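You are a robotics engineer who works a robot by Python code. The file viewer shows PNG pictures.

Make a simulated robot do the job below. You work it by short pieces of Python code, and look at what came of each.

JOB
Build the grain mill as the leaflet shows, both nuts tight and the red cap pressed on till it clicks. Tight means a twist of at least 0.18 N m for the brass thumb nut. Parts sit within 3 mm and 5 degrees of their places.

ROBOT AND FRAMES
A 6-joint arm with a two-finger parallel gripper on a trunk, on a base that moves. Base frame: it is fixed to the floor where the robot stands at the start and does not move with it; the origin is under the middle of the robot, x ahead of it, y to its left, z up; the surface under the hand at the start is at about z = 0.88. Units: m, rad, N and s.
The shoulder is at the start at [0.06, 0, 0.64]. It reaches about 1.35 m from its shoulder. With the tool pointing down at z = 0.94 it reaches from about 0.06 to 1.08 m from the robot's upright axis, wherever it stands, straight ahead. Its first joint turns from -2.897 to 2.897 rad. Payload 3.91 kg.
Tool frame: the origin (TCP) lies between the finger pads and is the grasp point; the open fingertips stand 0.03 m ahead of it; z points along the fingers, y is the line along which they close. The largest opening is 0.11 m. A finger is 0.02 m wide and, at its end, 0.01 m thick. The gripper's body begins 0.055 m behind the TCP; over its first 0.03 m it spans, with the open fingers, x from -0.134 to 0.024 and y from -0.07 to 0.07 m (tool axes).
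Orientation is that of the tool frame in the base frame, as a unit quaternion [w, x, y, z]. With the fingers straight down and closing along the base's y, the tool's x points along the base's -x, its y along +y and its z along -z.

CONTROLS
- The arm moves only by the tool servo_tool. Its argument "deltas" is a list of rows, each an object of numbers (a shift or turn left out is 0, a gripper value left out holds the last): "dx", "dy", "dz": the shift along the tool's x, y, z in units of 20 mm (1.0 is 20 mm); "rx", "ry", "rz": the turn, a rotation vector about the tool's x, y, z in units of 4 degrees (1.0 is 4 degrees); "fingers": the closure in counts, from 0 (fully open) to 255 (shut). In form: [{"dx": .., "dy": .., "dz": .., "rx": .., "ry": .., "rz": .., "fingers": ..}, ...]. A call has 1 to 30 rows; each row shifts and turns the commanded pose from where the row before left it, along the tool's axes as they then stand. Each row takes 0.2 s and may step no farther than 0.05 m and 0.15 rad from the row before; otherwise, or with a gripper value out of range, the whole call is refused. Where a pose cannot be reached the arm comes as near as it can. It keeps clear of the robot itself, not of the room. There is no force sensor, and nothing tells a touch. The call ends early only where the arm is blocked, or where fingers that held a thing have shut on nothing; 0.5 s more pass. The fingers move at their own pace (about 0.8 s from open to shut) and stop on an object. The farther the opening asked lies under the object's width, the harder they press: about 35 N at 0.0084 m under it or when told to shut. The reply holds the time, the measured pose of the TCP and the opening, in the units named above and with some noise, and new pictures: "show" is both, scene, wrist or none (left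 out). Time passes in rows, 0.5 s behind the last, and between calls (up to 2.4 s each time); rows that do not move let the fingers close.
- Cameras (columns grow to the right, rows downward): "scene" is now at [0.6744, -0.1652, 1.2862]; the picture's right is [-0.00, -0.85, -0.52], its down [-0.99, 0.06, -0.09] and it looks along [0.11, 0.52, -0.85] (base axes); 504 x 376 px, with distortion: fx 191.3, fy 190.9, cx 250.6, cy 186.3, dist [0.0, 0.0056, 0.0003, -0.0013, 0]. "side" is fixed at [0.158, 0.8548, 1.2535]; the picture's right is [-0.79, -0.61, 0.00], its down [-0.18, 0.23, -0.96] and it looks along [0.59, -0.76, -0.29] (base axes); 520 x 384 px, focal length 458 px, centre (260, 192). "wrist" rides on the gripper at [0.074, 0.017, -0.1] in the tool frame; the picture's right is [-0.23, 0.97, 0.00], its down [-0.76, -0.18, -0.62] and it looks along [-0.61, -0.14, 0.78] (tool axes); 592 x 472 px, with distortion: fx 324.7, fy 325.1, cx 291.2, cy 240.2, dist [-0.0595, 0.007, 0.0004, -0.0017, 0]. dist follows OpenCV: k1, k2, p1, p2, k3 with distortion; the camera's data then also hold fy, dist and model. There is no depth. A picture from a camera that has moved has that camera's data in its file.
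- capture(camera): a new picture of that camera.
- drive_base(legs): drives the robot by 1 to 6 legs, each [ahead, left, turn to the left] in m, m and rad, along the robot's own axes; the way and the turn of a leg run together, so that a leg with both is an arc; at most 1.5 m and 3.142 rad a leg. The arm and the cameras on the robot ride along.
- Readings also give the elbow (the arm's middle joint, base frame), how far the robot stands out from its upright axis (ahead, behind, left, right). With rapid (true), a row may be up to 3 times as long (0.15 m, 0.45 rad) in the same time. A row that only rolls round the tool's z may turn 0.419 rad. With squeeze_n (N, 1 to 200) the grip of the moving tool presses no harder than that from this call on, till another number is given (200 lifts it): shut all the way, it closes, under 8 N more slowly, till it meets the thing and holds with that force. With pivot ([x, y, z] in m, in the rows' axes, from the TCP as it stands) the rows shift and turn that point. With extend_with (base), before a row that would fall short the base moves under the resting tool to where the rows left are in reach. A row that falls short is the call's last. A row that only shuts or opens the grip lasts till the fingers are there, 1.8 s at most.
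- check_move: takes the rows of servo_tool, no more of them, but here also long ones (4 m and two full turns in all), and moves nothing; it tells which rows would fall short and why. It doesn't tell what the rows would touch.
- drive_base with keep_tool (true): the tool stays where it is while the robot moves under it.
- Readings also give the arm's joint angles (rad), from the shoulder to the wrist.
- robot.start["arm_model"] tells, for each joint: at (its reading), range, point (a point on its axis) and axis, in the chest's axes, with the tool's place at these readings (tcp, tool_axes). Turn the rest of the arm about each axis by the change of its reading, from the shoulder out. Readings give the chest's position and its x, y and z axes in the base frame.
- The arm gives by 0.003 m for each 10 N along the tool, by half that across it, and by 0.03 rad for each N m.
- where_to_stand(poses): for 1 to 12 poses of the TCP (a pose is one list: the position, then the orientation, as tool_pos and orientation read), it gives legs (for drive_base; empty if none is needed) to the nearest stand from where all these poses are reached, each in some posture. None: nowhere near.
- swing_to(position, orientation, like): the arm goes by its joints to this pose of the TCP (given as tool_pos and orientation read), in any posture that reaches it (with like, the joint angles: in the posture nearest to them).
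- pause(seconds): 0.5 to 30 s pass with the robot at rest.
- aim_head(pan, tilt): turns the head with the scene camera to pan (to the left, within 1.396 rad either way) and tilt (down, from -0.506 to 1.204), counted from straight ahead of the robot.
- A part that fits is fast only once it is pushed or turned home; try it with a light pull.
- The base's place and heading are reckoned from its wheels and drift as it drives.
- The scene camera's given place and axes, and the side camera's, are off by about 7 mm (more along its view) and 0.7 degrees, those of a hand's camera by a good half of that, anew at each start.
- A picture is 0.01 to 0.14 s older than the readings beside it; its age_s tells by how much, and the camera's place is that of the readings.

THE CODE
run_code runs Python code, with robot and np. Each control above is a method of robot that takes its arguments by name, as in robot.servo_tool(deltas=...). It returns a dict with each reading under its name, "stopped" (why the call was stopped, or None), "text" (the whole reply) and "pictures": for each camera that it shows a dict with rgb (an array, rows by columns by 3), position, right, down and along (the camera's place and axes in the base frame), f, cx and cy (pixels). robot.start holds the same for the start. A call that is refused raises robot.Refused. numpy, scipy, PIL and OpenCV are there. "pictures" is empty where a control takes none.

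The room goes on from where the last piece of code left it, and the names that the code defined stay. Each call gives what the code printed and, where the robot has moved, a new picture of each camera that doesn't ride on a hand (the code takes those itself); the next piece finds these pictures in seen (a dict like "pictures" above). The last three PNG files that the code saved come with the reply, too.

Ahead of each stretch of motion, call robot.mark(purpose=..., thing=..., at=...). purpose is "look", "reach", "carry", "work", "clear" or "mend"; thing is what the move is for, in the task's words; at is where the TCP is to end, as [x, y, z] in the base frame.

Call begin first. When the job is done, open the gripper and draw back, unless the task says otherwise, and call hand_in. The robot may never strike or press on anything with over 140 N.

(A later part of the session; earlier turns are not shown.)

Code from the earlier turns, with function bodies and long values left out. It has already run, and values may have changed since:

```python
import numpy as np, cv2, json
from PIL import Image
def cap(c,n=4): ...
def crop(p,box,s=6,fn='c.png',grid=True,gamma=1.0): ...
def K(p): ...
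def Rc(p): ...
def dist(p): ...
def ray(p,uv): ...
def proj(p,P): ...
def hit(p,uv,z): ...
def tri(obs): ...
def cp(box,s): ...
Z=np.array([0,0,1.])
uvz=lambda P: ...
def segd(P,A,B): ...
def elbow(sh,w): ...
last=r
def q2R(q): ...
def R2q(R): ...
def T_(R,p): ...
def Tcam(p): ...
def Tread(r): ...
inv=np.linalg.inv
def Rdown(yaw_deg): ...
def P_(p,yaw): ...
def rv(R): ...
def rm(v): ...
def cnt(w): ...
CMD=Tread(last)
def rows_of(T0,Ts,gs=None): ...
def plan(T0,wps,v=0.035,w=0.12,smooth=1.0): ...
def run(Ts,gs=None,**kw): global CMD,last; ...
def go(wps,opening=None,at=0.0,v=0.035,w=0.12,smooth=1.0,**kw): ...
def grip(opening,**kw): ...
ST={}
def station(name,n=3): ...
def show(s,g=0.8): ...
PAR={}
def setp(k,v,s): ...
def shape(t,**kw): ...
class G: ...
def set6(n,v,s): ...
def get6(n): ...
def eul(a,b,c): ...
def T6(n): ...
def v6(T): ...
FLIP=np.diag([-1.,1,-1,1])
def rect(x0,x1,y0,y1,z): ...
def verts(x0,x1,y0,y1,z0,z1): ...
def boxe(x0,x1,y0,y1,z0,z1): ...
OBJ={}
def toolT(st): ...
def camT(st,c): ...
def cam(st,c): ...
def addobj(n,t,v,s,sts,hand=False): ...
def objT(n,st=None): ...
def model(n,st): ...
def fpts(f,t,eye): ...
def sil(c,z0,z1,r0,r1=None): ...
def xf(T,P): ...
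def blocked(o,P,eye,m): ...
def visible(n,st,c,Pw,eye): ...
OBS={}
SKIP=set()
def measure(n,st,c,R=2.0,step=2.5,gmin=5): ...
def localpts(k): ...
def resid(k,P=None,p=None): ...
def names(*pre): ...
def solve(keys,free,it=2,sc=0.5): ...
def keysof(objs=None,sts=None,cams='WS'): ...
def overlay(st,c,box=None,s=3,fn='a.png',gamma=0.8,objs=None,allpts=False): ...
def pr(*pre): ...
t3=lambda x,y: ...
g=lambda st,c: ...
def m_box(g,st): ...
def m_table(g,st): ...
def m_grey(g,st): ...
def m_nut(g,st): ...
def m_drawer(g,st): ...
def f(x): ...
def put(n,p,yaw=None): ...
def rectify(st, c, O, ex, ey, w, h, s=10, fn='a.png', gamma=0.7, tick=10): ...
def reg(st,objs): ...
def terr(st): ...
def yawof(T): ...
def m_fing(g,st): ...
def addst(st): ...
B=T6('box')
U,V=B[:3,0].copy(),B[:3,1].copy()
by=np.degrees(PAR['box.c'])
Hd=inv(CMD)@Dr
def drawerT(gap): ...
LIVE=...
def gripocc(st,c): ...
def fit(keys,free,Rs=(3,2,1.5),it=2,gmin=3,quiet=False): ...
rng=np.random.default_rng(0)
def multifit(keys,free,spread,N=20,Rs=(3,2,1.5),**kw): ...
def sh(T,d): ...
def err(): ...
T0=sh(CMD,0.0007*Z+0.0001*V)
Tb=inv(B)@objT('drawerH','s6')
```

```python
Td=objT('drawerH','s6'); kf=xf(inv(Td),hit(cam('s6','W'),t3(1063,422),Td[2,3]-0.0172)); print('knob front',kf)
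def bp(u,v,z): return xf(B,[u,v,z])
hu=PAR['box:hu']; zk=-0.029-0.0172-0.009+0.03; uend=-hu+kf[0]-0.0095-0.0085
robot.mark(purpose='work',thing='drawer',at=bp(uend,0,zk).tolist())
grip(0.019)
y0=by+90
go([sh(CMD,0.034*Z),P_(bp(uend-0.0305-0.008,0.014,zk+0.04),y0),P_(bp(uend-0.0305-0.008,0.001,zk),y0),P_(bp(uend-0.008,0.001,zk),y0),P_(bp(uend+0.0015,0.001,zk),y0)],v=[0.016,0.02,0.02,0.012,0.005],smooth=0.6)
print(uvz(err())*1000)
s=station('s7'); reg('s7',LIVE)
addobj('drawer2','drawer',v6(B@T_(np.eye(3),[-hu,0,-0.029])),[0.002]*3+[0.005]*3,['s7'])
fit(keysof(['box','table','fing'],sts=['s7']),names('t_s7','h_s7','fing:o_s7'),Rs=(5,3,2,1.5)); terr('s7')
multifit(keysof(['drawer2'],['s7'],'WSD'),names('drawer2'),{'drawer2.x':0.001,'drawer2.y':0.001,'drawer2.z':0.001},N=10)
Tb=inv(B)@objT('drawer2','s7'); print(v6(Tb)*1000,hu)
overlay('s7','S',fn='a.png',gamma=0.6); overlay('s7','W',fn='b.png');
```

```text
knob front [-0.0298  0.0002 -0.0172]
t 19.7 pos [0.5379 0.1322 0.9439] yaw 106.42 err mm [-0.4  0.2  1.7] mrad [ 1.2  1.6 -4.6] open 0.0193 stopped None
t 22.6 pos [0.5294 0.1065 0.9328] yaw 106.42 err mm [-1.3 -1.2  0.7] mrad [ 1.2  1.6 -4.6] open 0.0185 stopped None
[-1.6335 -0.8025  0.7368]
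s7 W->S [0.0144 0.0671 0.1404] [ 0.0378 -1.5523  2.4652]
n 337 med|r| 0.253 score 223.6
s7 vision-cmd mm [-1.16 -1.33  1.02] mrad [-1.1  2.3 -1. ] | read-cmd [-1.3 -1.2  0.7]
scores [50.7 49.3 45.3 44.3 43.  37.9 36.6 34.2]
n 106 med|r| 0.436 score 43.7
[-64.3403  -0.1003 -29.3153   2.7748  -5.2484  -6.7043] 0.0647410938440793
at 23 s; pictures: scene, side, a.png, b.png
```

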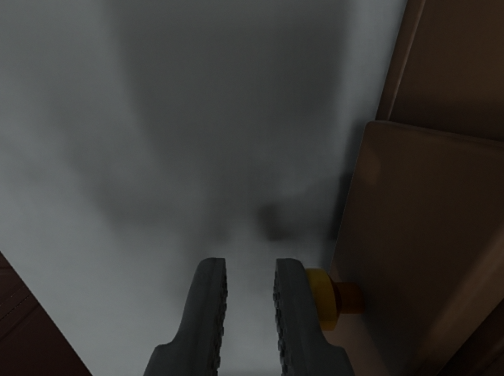

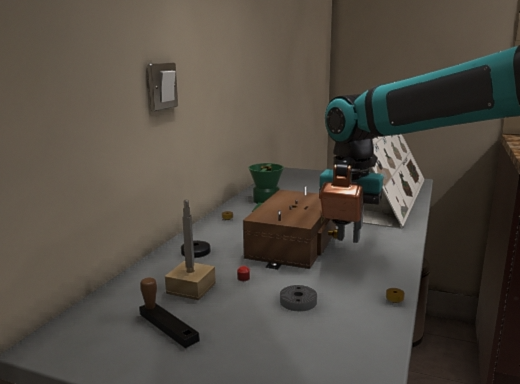

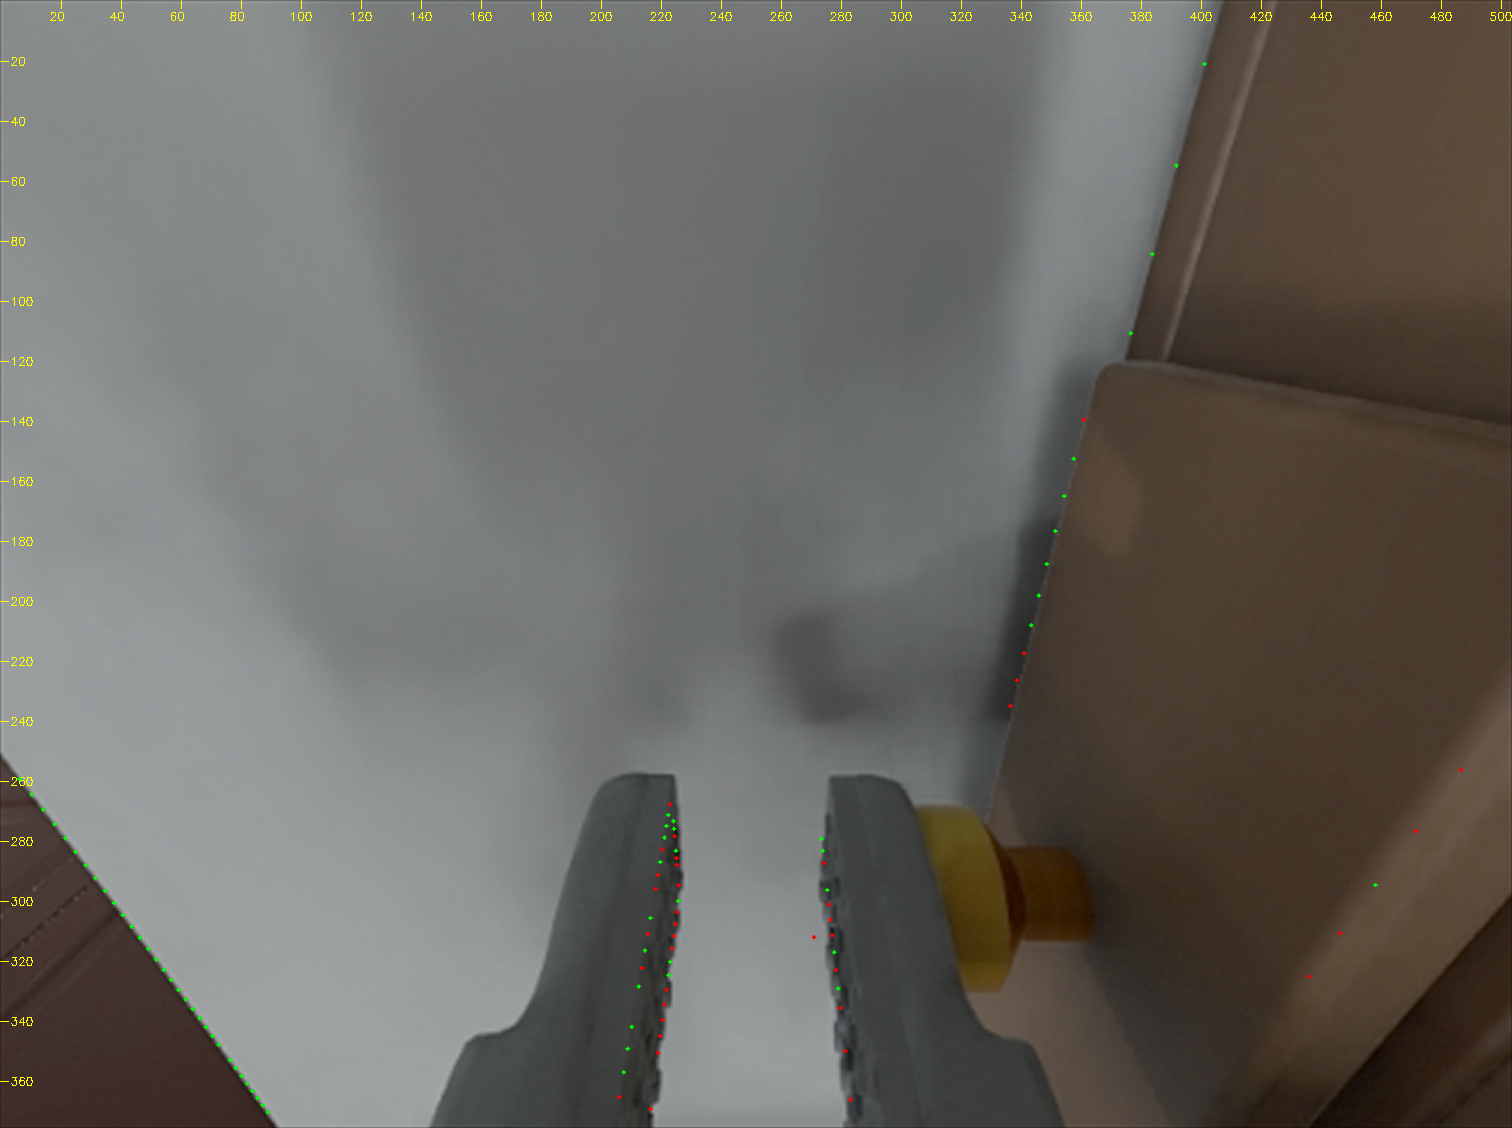

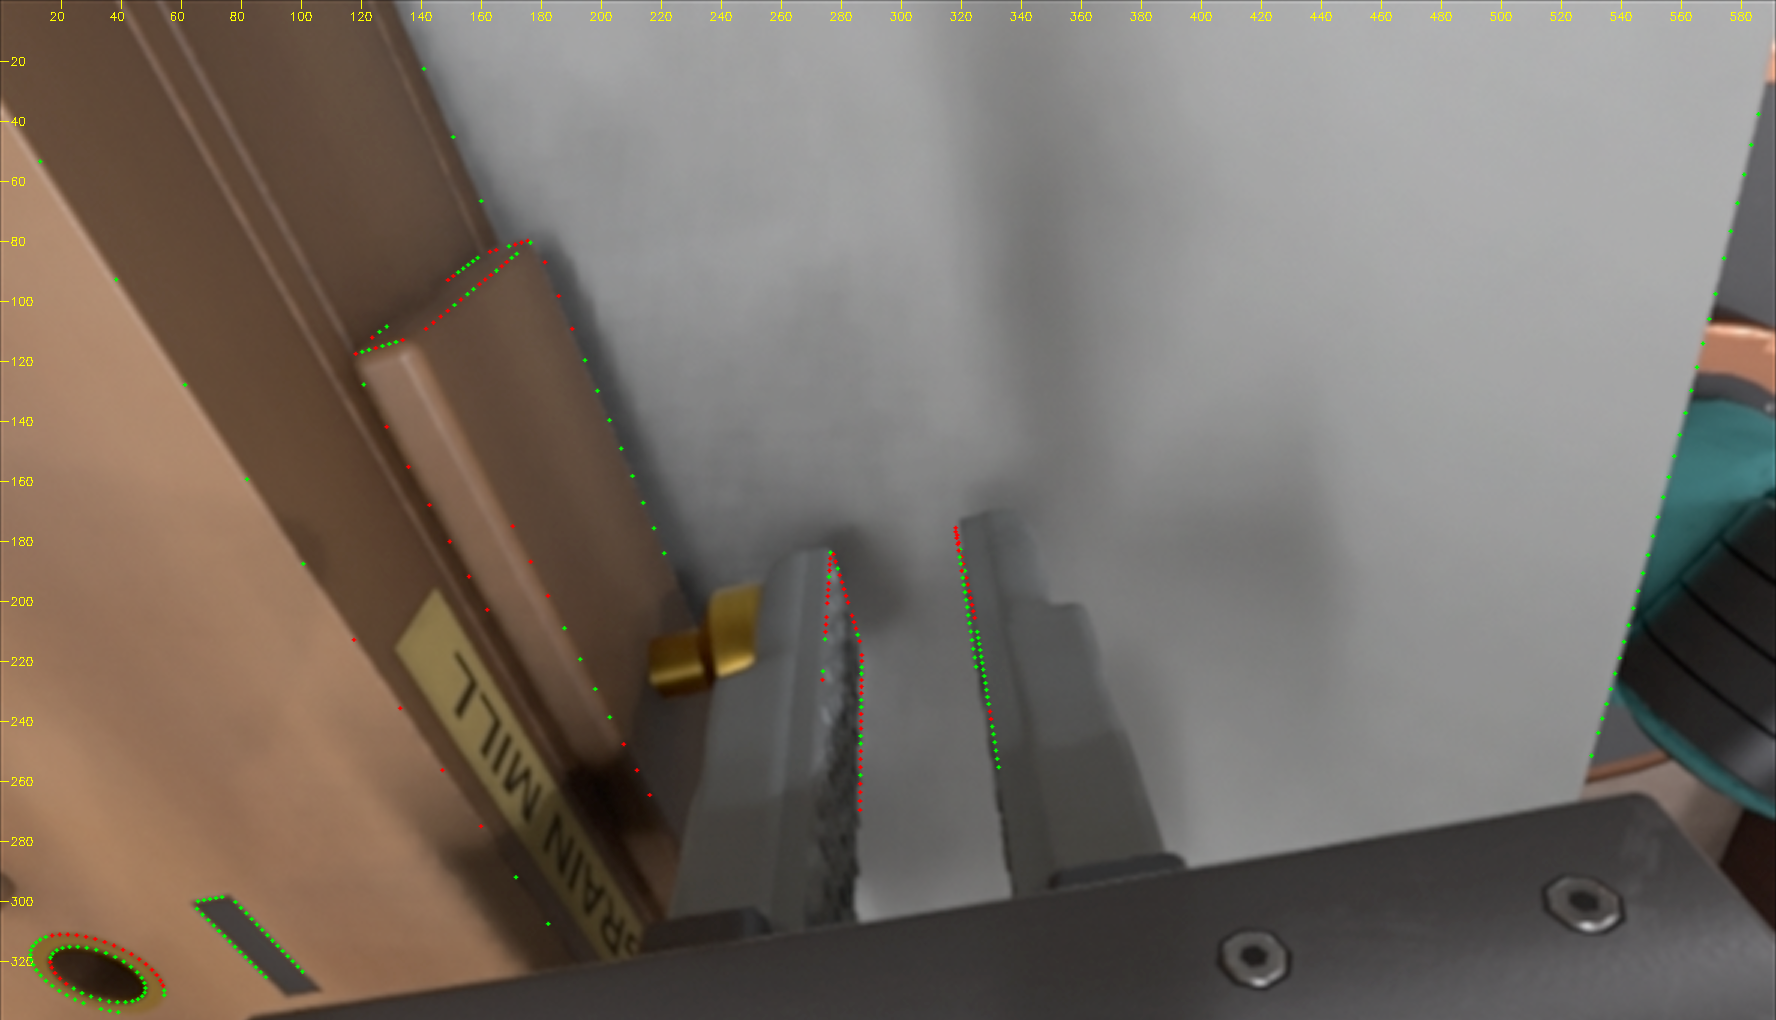

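```python
Gs=T6('grey'); gy=np.degrees(PAR['grey.c'])+90; ZT=0.8805
gp=np.r_[Gs[:2,3],ZT+0.0025+0.03]
robot.mark(purpose='reach',thing='grey millstone',at=gp.tolist())
go([sh(CMD,-0.018*U+0.012*Z+0.005*V),P_(bp(-0.125,0.09,0.012),y0+5),P_(gp+[0,0,0.045],gy)],opening=0.074,at=0.45,v=[0.02,0.035,0.035])
s=station('s8'); LIVE=['fing','box','table','grey','nut1','drawer2']; reg('s8',LIVE)
SKIP.update({('drawer2',None,c) for c in 'WSD'}|{('drawerH',None,c) for c in 'WSD'})
def own(st): return names('t_'+st,'h_'+st,'fing:o_'+st)
fit(keysof(sts=['s8']),own('s8'),Rs=(5,3,2,1.5))
def allkeys(): return keysof()+keysof([n for n in OBJ if n!='fing'],['s1'],'D')
fit(allkeys(),list(PAR),Rs=(1.5,1.25)); pr('mW','mS','box','box:','grey','grey:','fing:'); [terr(k) for k in ST]; pr(*['t_'+k for k in ST]); pr(*['h_'+k for k in ST])
overlay('s8','S',fn='a.png',gamma=0.7); overlay('s8','W',fn='b.png');
```

```text
t 25.1 pos [0.5015 0.3235 0.9587] yaw 122.36 err mm [ 0.9 -1.2  0.7] mrad [-1.  -1.8 -2.3] open 0.0736 stopped None
s8 W->S [0.0141 0.0663 0.1411] [ 0.0378 -1.5519  2.4663]
n 623 med|r| 0.264 score 473.4
n 7157 med|r| 0.160 score 5519.0
mW x=-4.38(0.08) y=-0.18(0.23) z=-3.51(0.34) a=0.05(0.06) b=-0.12(0.03) c=0.40(0.03)
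mS x=0.69(0.27) y=-5.68(0.32) z=3.37(0.42) a=0.08(0.06) b=-0.33(0.06) c=-0.42(0.06)
box x=637.44(0.25) y=138.44(0.23) z=957.06(0.38) a=0.00(0.00) b=0.00(0.00) c=16.66(0.05)
box: hu=64.82(0.08) hv=104.76(0.11) h=77.08(0.13) zb=0.41(0.09) rb=8.59(0.03) ri=6.11(0.03) s0=-28.84(0.06) s1=-23.07(0.06) sw=9.86(0.06) ow=54.00(0.12) o0=-71.37(0.24) o1=-25.39(0.10) pd=19.03(0.08) ph=8.18(0.14) pr=1.72(0.06) sd=85.11(0.12) sh=20.09(0.17) sr=1.89(0.06)
grey x=500.57(0.21) y=324.58(0.22) z=892.80(0.39) a=0.00(0.00) b=0.00(0.00) c=32.43(0.17)
grey: R=28.99(0.04) rc=7.21(0.04) d=18.94(0.06) rh=3.20(0.04) h=12.56(0.19)
fing: w=9.70(0.04) w2=9.65(0.04) tip=30.00(0.30) dh=0.43(0.07) o_s1=0.00(0.02) o_s2=-0.01(0.02) o_s3=0.01(0.02) o_s4=-0.29(0.06) o_s5=-0.09(0.08) o_s6=-0.21(0.08) o_s7=-0.06(0.07) o_s8=0.31(0.04)
s1 vision-cmd mm [ 0.17  0.34 -0.49] mrad [ 0.3 -0.1 -1.9] | read-cmd [0. 0. 0.]
s2 vision-cmd mm [-0.46  1.41 -0.14] mrad [-1.  -4.7 -0.8] | read-cmd [-0.7  2.4  0.4]
s3 vision-cmd mm [-0.96  1.3  -0.04] mrad [-0.3  4.7 -3.3] | read-cmd [-0.3  1.   0.7]
s4 vision-cmd mm [0.13 1.67 0.53] mrad [-2.2 -1.6 -0.4] | read-cmd [1.8 1.7 0.3]
s5 vision-cmd mm [-0.27 -1.4   0.81] mrad [-0.2  3.7 -2.7] | read-cmd [ 0.8  0.2 -0.3]
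s6 vision-cmd mm [-0.38 -1.11  0.39] mrad [ 0.3 -0.1 -2.8] | read-cmd [-0.2 -0.   1.8]
s7 vision-cmd mm [-1.31 -1.53  0.73] mrad [-0.2  2.  -2.1] | read-cmd [-1.3 -1.2  0.7]
s8 vision-cmd mm [ 0.09 -0.31  0.58] mrad [-2.4  0.3 -0.6] | read-cmd [ 0.9 -1.2  0.7]
t_s1 x=-0.28(0.28) y=0.36(0.28) z=0.21(0.34) a=-0.04(0.04) b=0.03(0.06) c=0.09(0.05)
t_s2 x=0.11(0.22) y=1.30(0.22) z=-0.41(0.25) a=0.02(0.03) b=0.02(0.05) c=0.17(0.04)
t_s3 x=0.64(0.23) y=-0.12(0.23) z=0.77(0.24) a=-0.09(0.04) b=-0.11(0.05) c=0.06(0.04)
t_s4 x=0.08(0.32) y=-0.67(0.27) z=-0.21(0.25) a=0.14(0.05) b=0.16(0.07) c=0.02(0.05)
t_s5 x=-0.56(0.30) y=0.34(0.26) z=0.10(0.26) a=0.04(0.10) b=-0.09(0.10) c=-0.07(0.06)
t_s6 x=0.28(0.24) y=-0.79(0.22) z=0.38(0.24) a=-0.01(0.04) b=0.01(0.08) c=-0.06(0.06)
t_s7 x=-0.02(0.26) y=-0.79(0.23) z=-1.07(0.24) a=0.00(0.05) b=0.11(0.08) c=-0.08(0.06)
t_s8 x=-0.63(0.23) y=-1.11(0.22) z=0.18(0.25) a=-0.03(0.05) b=0.02(0.08) c=0.07(0.06)
h_s1 x=0.96(0.34) y=-0.18(0.36) z=-0.22(0.34) a=-0.03(0.06) b=0.09(0.06) c=0.08(0.05)
h_s2 x=0.70(0.29) y=0.04(0.30) z=0.10(0.26) a=-0.06(0.06) b=0.07(0.05) c=0.05(0.05)
h_s3 x=0.36(0.28) y=0.81(0.27) z=0.30(0.25) a=-0.00(0.05) b=0.02(0.06) c=0.00(0.05)
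h_s4 x=-0.49(0.30) y=0.47(0.33) z=0.24(0.27) a=-0.06(0.06) b=-0.03(0.05) c=0.04(0.05)
h_s5 x=-0.26(0.30) y=0.11(0.49) z=-0.71(0.42) a=0.00(0.10) b=-0.06(0.10) c=-0.05(0.08)
h_s6 x=-0.04(0.27) y=-0.56(0.29) z=0.57(0.27) a=0.00(0.07) b=-0.12(0.07) c=-0.08(0.07)
h_s7 x=0.06(0.29) y=-1.15(0.39) z=0.05(0.31) a=0.03(0.07) b=-0.09(0.09) c=-0.07(0.08)
h_s8 x=-1.29(0.28) y=0.41(0.29) z=-0.30(0.26) a=0.12(0.07) b=0.11(0.06) c=0.02(0.06)
at 25 s; pictures: scene, side, a.png, b.png
```

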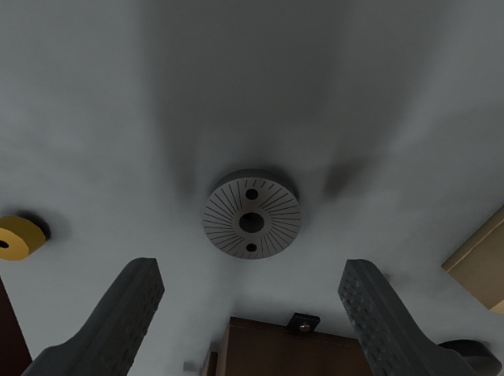

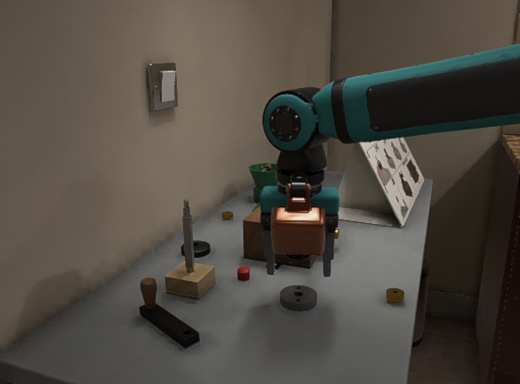

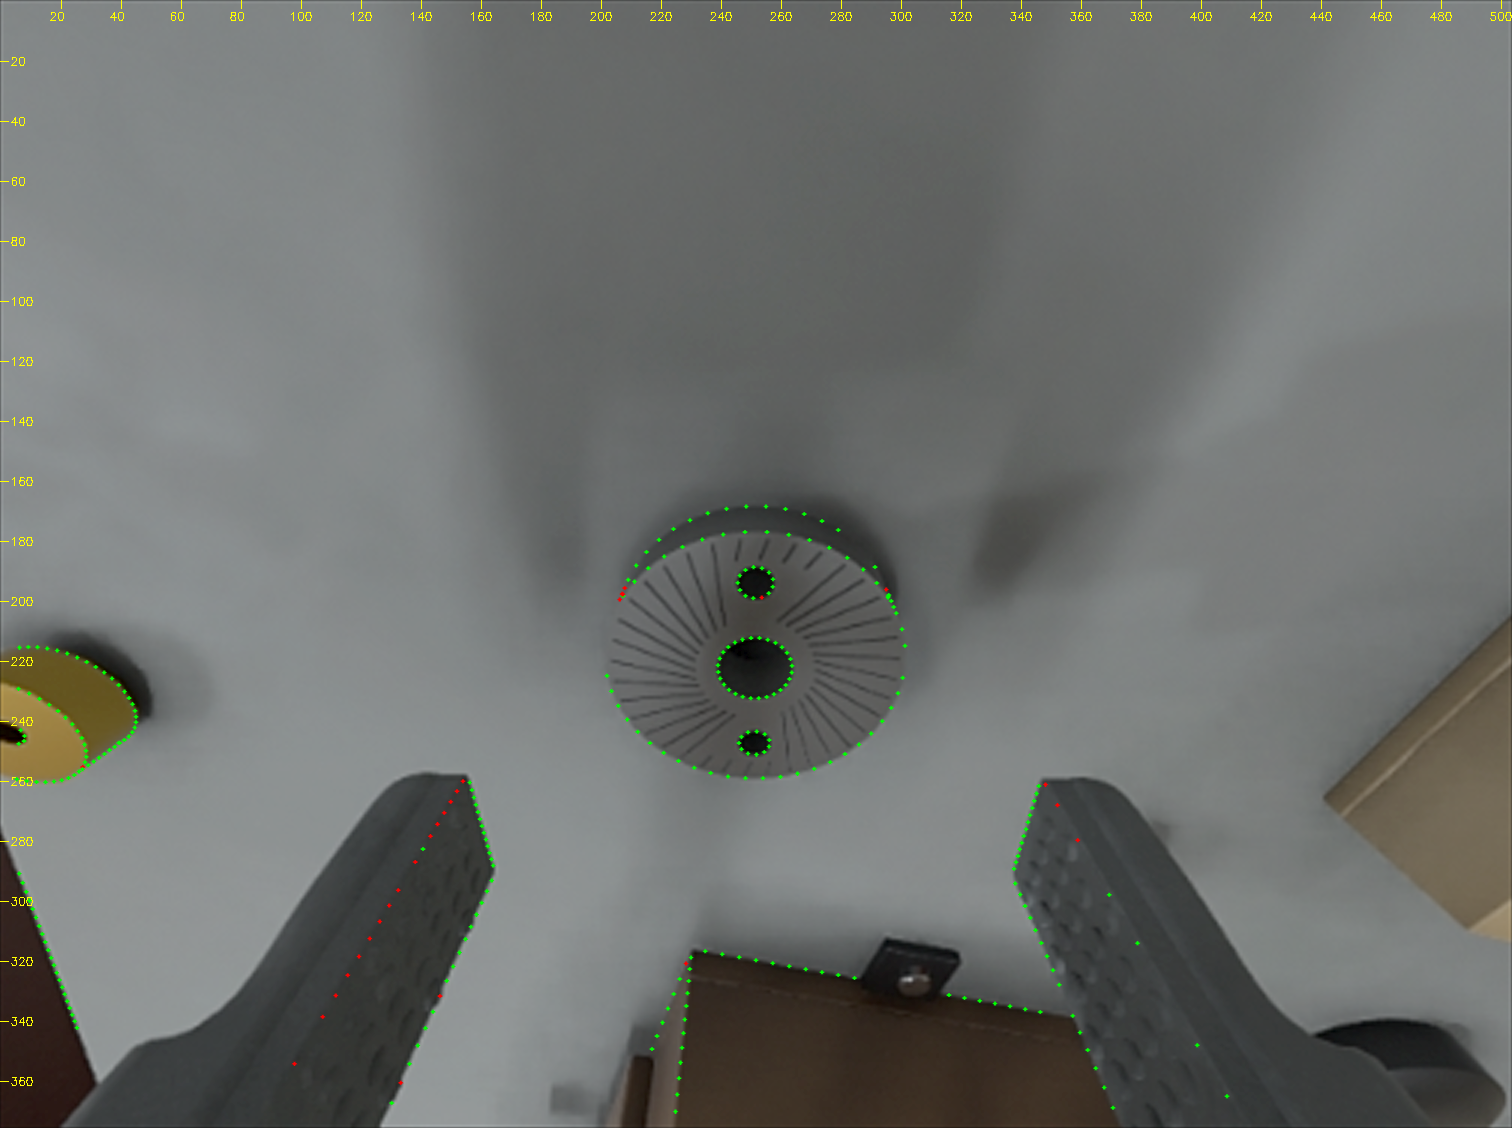

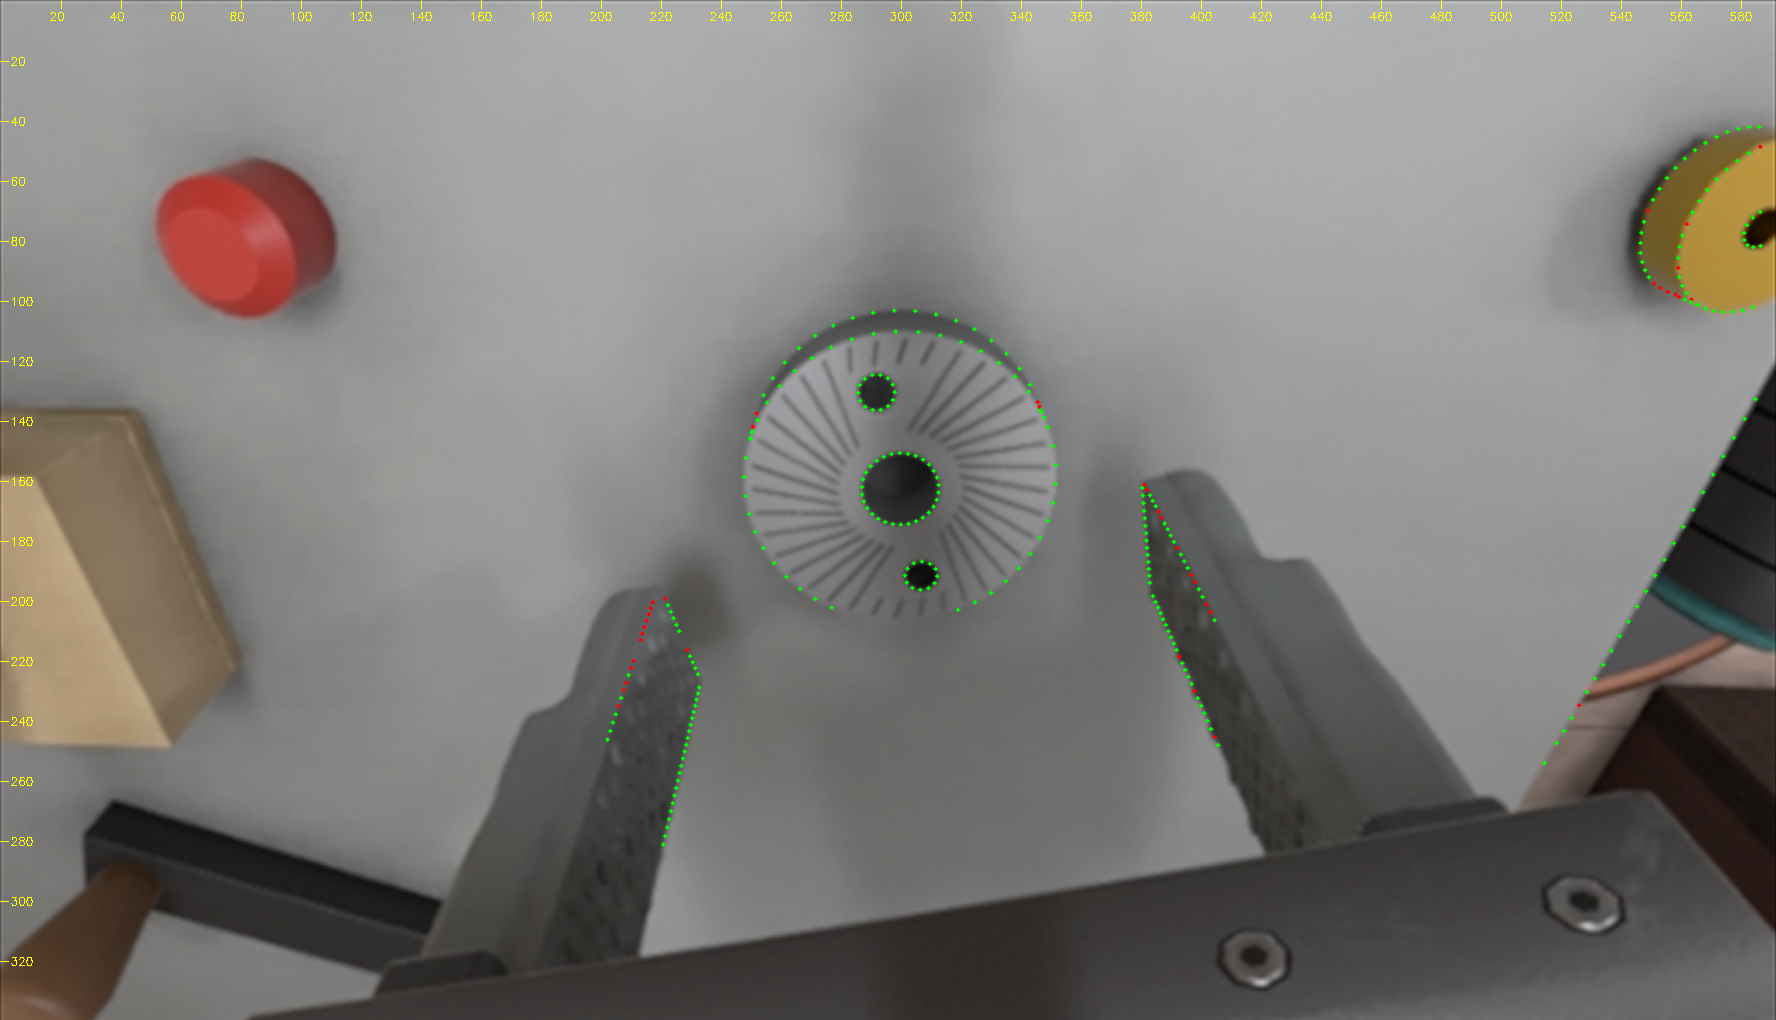

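```python
ZT=0.880; B=T6('box'); U,V=B[:3,0].copy(),B[:3,1].copy(); by=np.degrees(PAR['box.c'])
Gs=T6('grey'); gy=np.degrees(PAR['grey.c'])+90; gp=np.r_[Gs[:2,3]+[0,0.0003],ZT+0.002+0.03]
go(P_(gp,gy),v=0.022); r=grip(0.0)
if 0.053<r['opening']<0.060:
    Hg=inv(sh(CMD,[0,-0.0003,0.0006]))@Gs
    Tf=B@T_(np.eye(3),[0,0,0.0128])@inv(Hg); Tf=sh(Tf,[0.0003,0.001,-0.0006])
    robot.mark(purpose='carry',thing='grey millstone',at=Tf[:3,3].tolist())
    go([sh(CMD,0.03*Z),P_(bp(-0.075,0.16,0.062),gy-6),P_(bp(-0.02,0.03,0.066),by+91),sh(Tf,0.015*Z)],v=[0.022,0.035,0.035,0.02])
    s=station('s9'); LIVE=['fing','box','table','nut1','drawer2']; reg('s9',LIVE)
    addobj('greyH','grey',v6(FLIP@Hg),[0.001]*3+[0.02]*3,['s9'],hand=True)
    multifit(keysof(sts=['s9']),own('s9')+names('greyH'),{'t_s9.x':0.0005,'t_s9.y':0.0005},N=4,Rs=(5,3,2,1.5))
    pr('greyH','t_s9','h_s9'); print(v6(FLIP@Hg)); terr('s9')
    def rel(T,ref=None): v=v6(inv(B if ref is None else ref)@T); print('rel mm',np.round(v[:3]*1000,2),'deg',np.round(np.degrees(v[3:]),2))
    rel(objT('greyH','s9'))
    overlay('s9','S',fn='a.png',gamma=0.7); overlay('s9','W',fn='b.png'); overlay('s9','D',(240,150,350,240),10,fn='c.png',allpts=True,objs=['greyH','box'])
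```

```text
t 26.5 pos [0.5014 0.3241 0.9125] yaw 122.36 err mm [ 0.8 -0.8  0.5] mrad [ 4.5 -0.2 -1.3] open 0.0736 stopped None
t 27.5 pos [0.5018 0.3245 0.9125] yaw 122.36 err mm [ 1.2 -0.4  0.5] mrad [ 2.7  0.8 -1.3] open 0.0573 stopped None
t 30.6 pos [0.637  0.1377 1.0044] yaw 106.67 err mm [-0.7 -1.7  0.3] mrad [2.4 3.2 0.3] open 0.0573 stopped None
s9 W->S [0.0137 0.0664 0.1409] [ 0.038  -1.552   2.4654]
scores [344.6 298.3 297.5 280.2]
n 537 med|r| 0.180 score 379.1
greyH x=-0.11(0.06) y=-0.01(0.03) z=-19.94(0.11) a=-0.21(0.12) b=-0.36(0.16) c=-89.87(0.15)
t_s9 x=-0.65(0.14) y=-1.89(0.07) z=0.17(0.11) a=-0.09(0.05) b=-0.06(0.07) c=0.02(0.04)
h_s9 x=-0.36(0.05) y=-0.20(0.12) z=-0.43(0.07) a=0.10(0.03) b=0.12(0.02) c=0.03(0.03)
[ 0.      0.     -0.0198  0.      0.     -1.5708]
s9 vision-cmd mm [-1.27 -1.09  0.35] mrad [2.6 5.9 2.9] | read-cmd [-0.7 -1.7  0.3]
rel mm [-1.05  0.16 27.4 ] deg [ 0.03 -0.08  0.29]
at 31 s; pictures: scene, side, a.png, b.png, c.png
```

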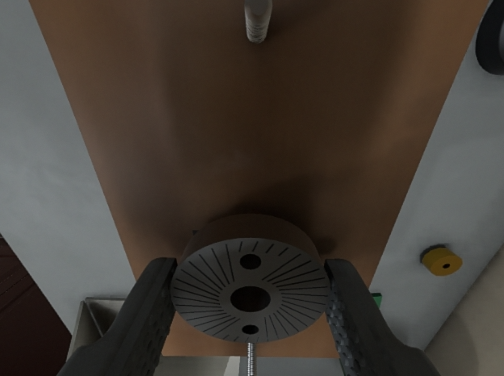

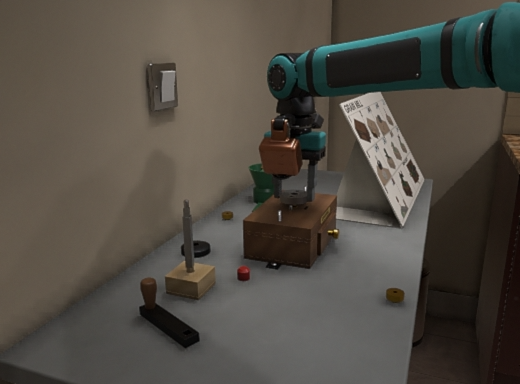

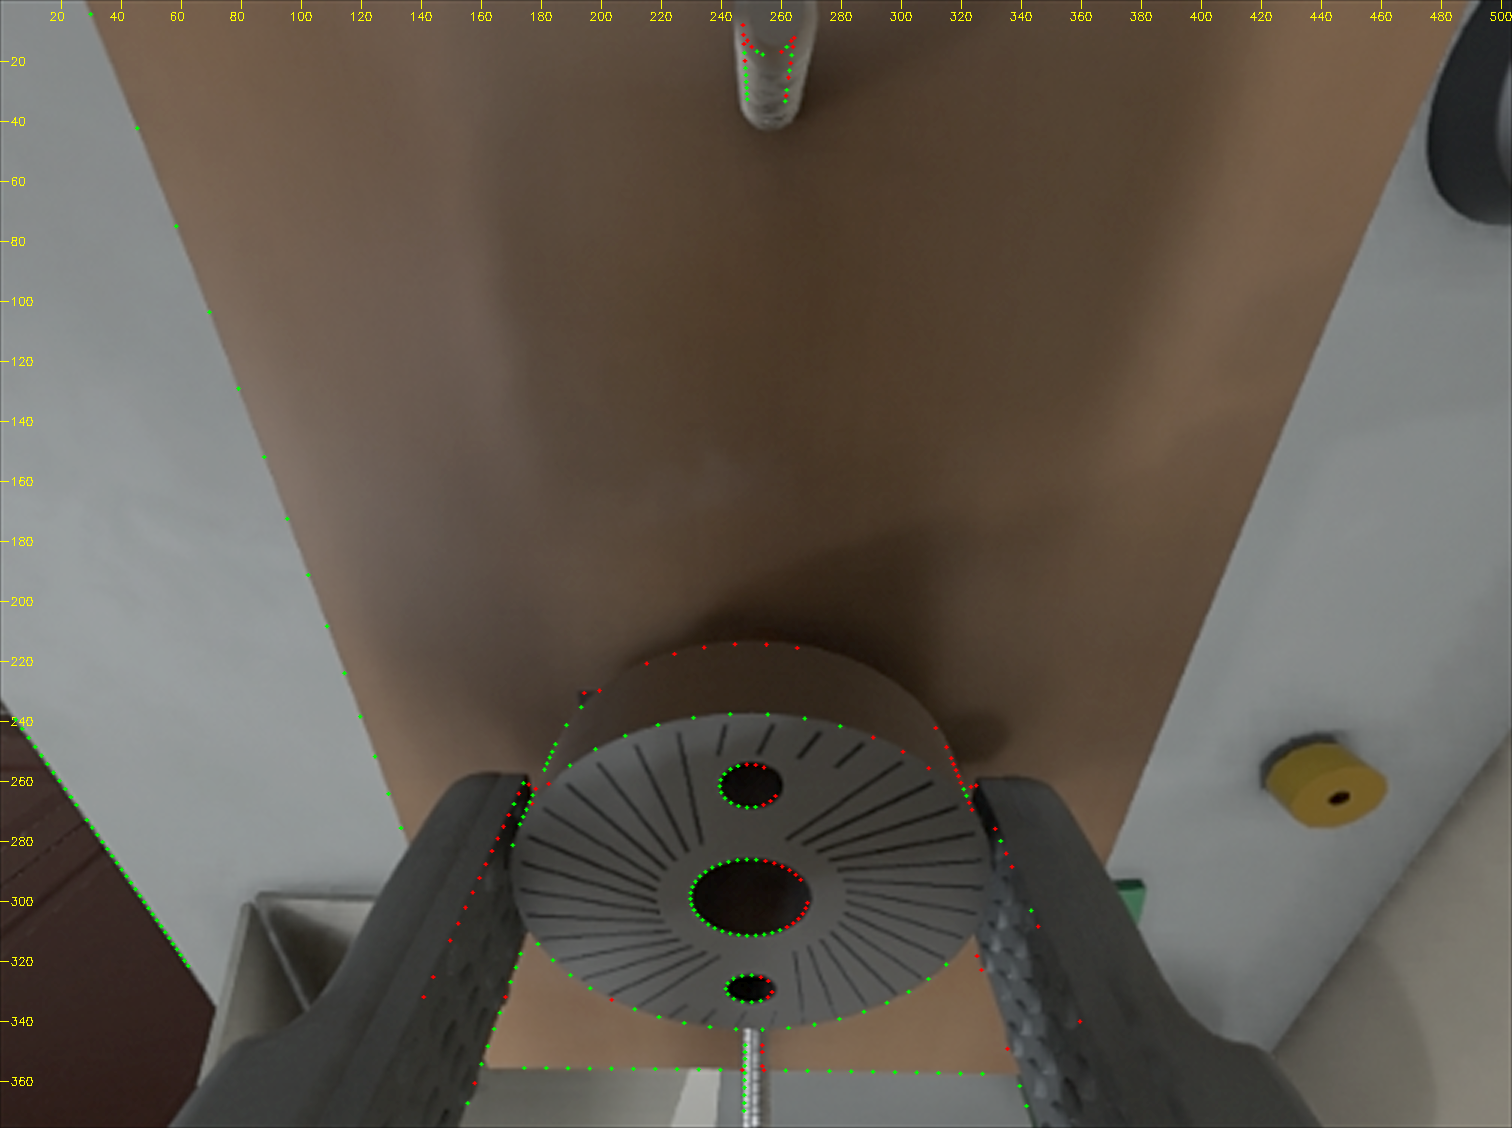

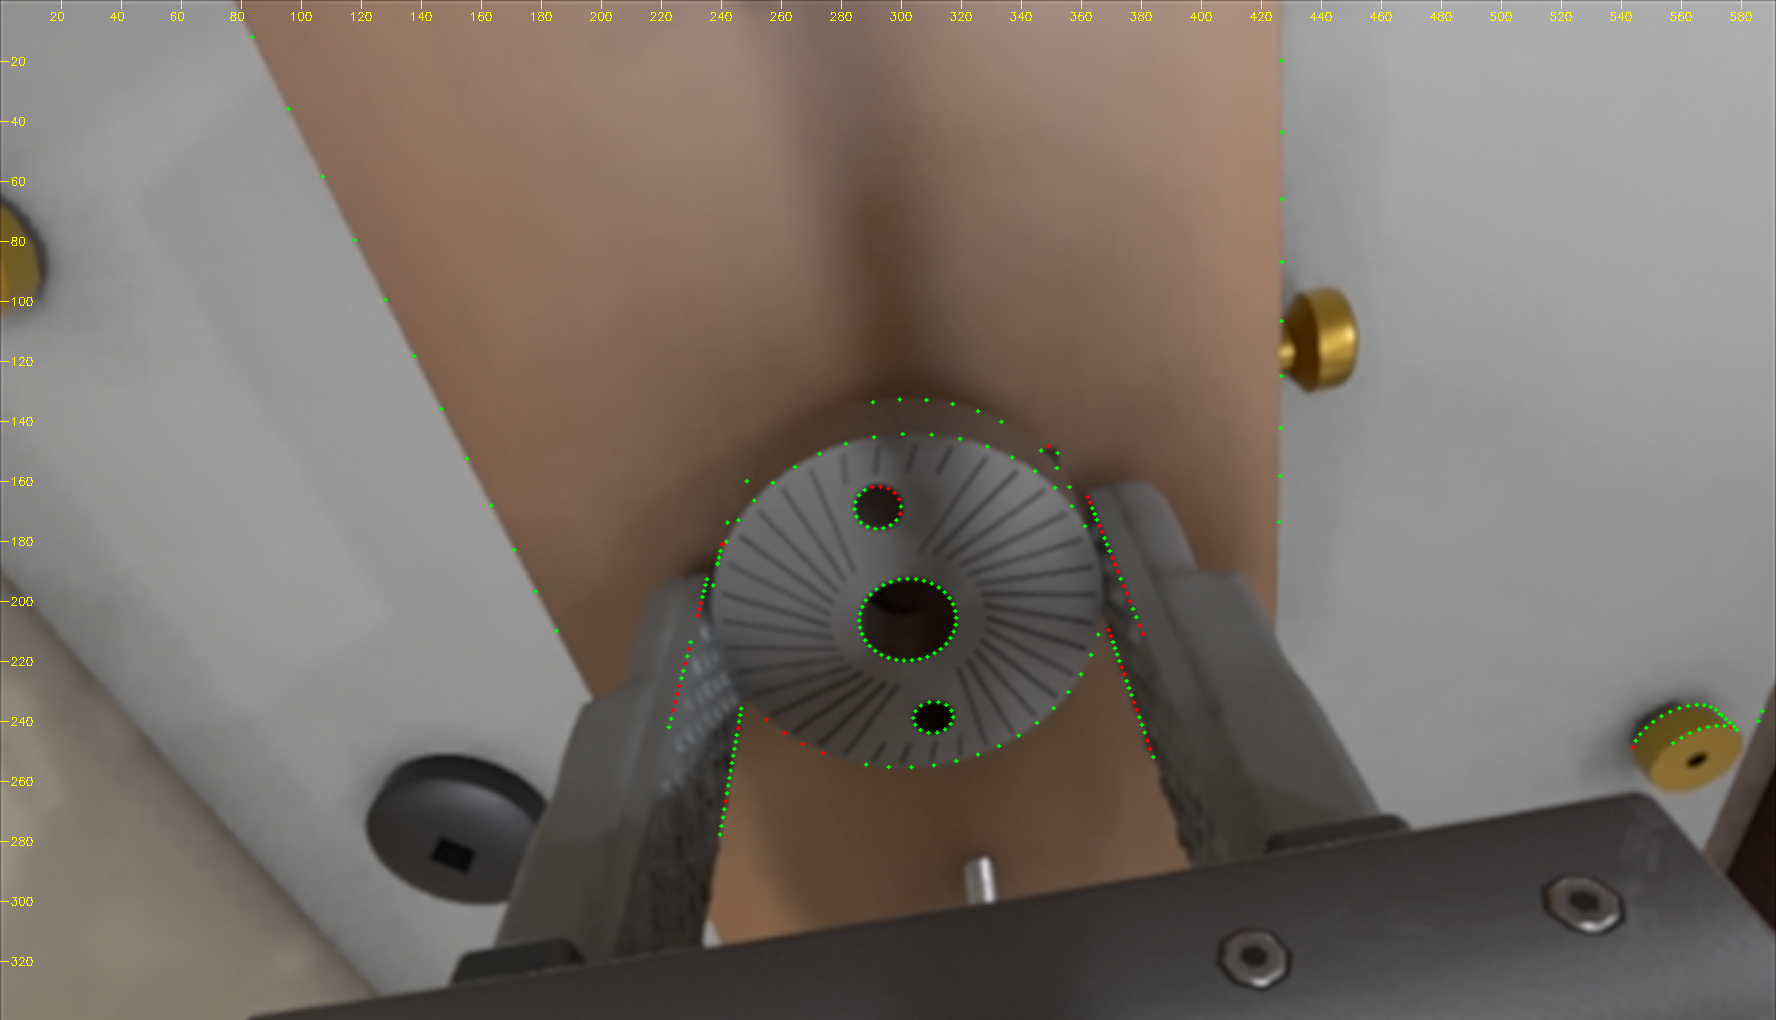

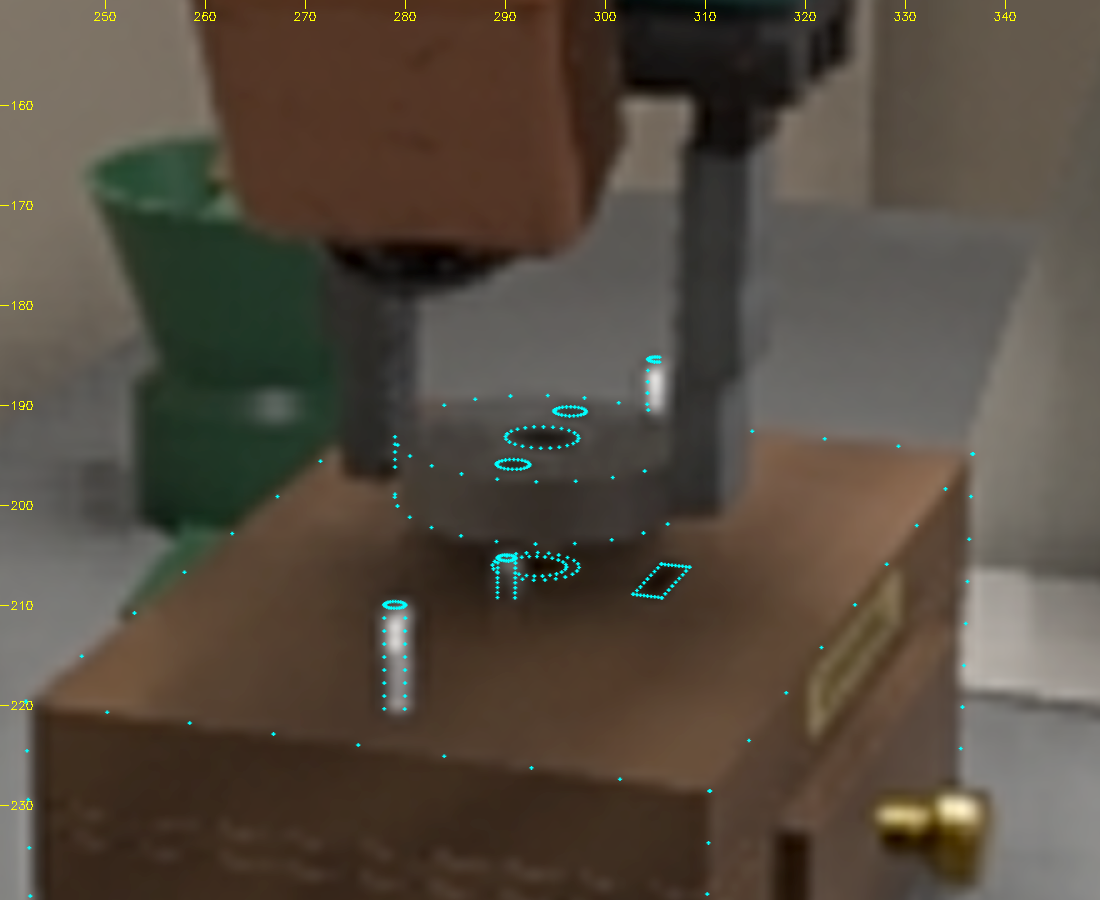

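```python
shape('box',sr=(2.5,0.1),pr=(2.3,0.1))
for c in 'SW':
    measure('box','s9',c,R=5,gmin=6); k=('box','s9',c); r_=resid(k)
    print(c,[(i,len(ix),np.round(np.median(r_[ix]),2)) for i,ix in OBS[k]['g']])
ims=[rectify('s9',c,bp(0.075,0.11,0),-V,-U,220,150,6,None,0.7) for c in 'SW']
for im in ims:
    for u in (75-64.8,75,75+64.8): cv2.line(im,(0,int(u*6)),(1320,int(u*6)),(0,255,255),1)
    for v in (110-85,110+85,110+104.8,110-104.8): cv2.line(im,(int(v*6),0),(int(v*6),900),(0,255,255),1)
Image.fromarray(ims[0]).save('a.png'); Image.fromarray(ims[1]).save('b.png')
```

```text
S [(np.int64(0), 21, np.float64(-0.04)), (np.int64(1), 14, np.float64(-1.94)), (np.int64(3), 14, np.float64(0.1)), (np.int64(16), 1, np.float64(-0.79)), (np.int64(25), 10, np.float64(-3.12)), (np.int64(26), 10, np.float64(0.24)), (np.int64(27), 17, np.float64(-2.68)), (np.int64(31), 10, np.float64(0.8)), (np.int64(32), 10, np.float64(-2.54))]
W [(np.int64(1), 12, np.float64(-0.04)), (np.int64(3), 10, np.float64(0.12)), (np.int64(14), 1, np.float64(0.54)), (np.int64(17), 1, np.float64(-0.05))]
at 31 s; pictures: a.png, b.png
```

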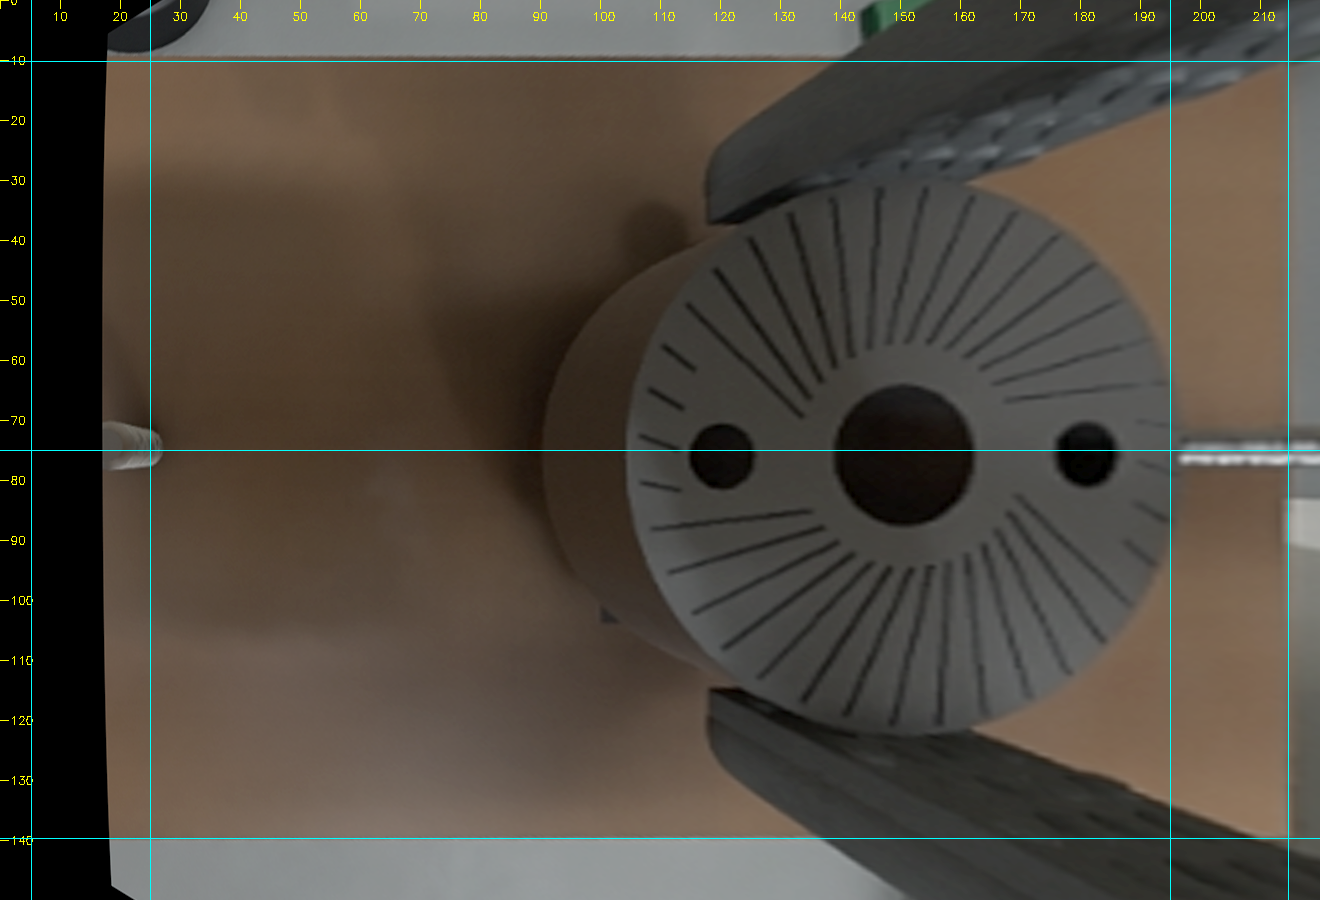

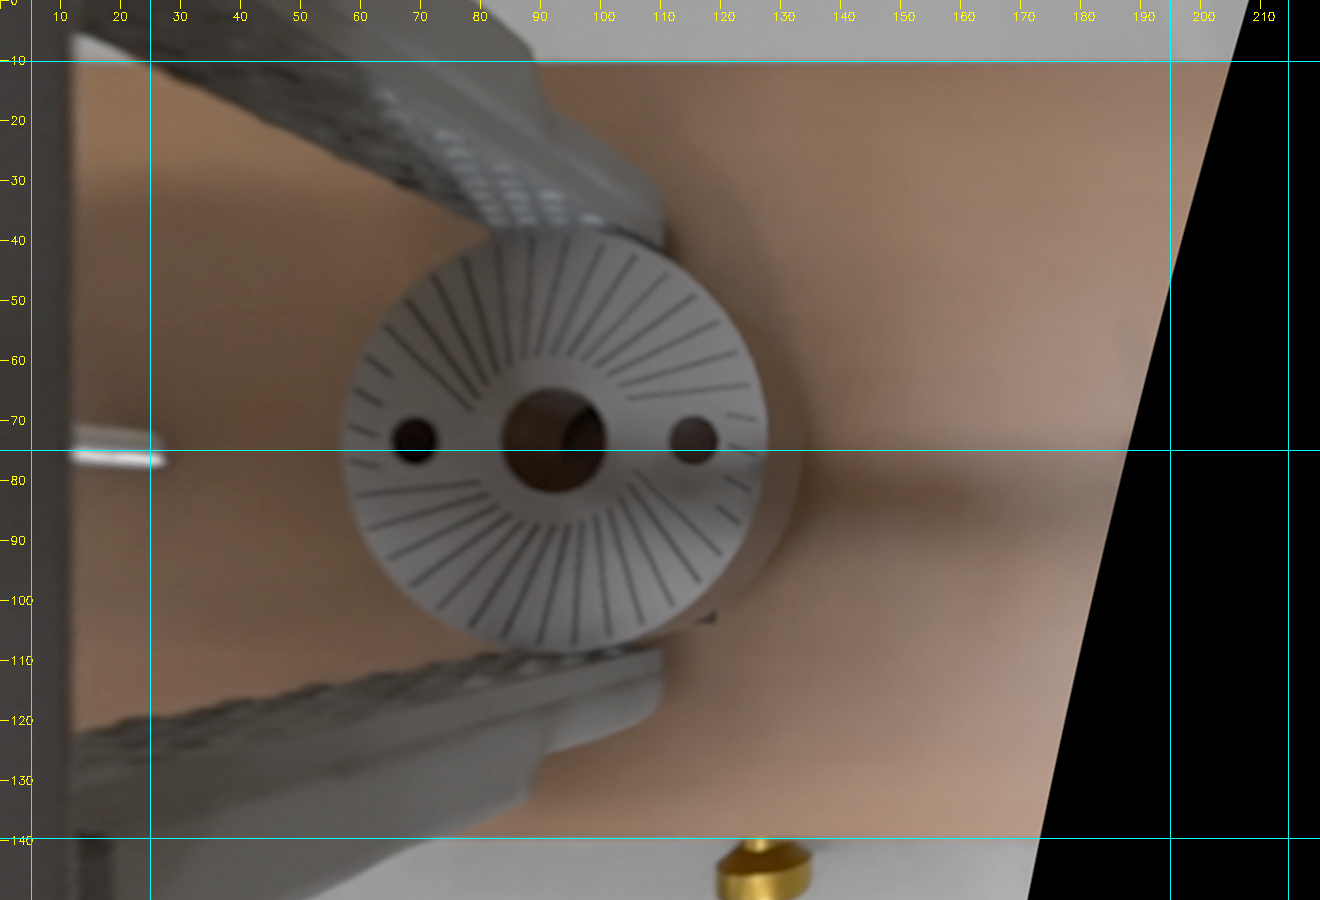

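```python
PAR['h_s9.z']+=0.0005; PAR['h_s9.x']-=0.0004
fit(keysof(sts=['s9']),own('s9')+names('greyH'),Rs=(4,3,2,1.5),gmin=5); rel(objT('greyH','s9')); pr('t_s9','h_s9','greyH')
def corr(Tnow,Tgoal): 
    # command that moves a held thing from its measured pose to the goal pose
    return Tgoal@inv(Tnow)@CMD
Tn=objT('greyH','s9'); e=xf(inv(B),Tn[:3,3])
T0=sh(CMD,-e[0]*U-e[1]*V); T0[:3,:3]=rm([0,0,-np.radians(0.2)])@T0[:3,:3]
dz=e[2]-0.0128
go([sh(T0,-0.003*Z),sh(T0,-(dz+0.0008)*Z)],v=0.004,smooth=0.5)
s=station('s10'); reg('s10',LIVE+['greyH'])
fit(keysof(sts=['s10']),own('s10'),Rs=(6,4,3,2,1.5),gmin=5); rel(objT('greyH','s10')); terr('s10')
overlay('s10','S',fn='a.png',gamma=0.7); overlay('s10','W',fn='b.png');
```

```text
n 588 med|r| 0.211 score 432.1
rel mm [-1.41  1.21 27.43] deg [0.09 0.16 0.33]
t_s9 x=-1.75(0.11) y=-1.54(0.06) z=0.24(0.10) a=0.06(0.05) b=-0.09(0.07) c=-0.13(0.04)
h_s9 x=-1.04(0.04) y=-1.06(0.09) z=-0.27(0.05) a=-0.09(0.03) b=0.21(0.02) c=0.03(0.03)
greyH x=-0.17(0.06) y=0.04(0.03) z=-19.84(0.09) a=-0.18(0.11) b=0.02(0.15) c=-89.98(0.15)
t 32.0 pos [0.6388 0.1384 0.991 ] yaw 106.51 err mm [-0.6 -0.3  2.4] mrad [0. 0. 1.] open 0.0573 stopped None
s10 W->S [0.0144 0.065  0.1403] [ 0.0375 -1.5543  2.467 ]
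n 487 med|r| 0.189 score 361.2
rel mm [ 0.48  0.99 13.36] deg [-0.03  0.   -0.06]
s10 vision-cmd mm [-1.82  0.96  1.64] mrad [2.7 0.4 2.1] | read-cmd [-0.6 -0.3  2.4]
at 32 s; pictures: scene, side, a.png, b.png
```

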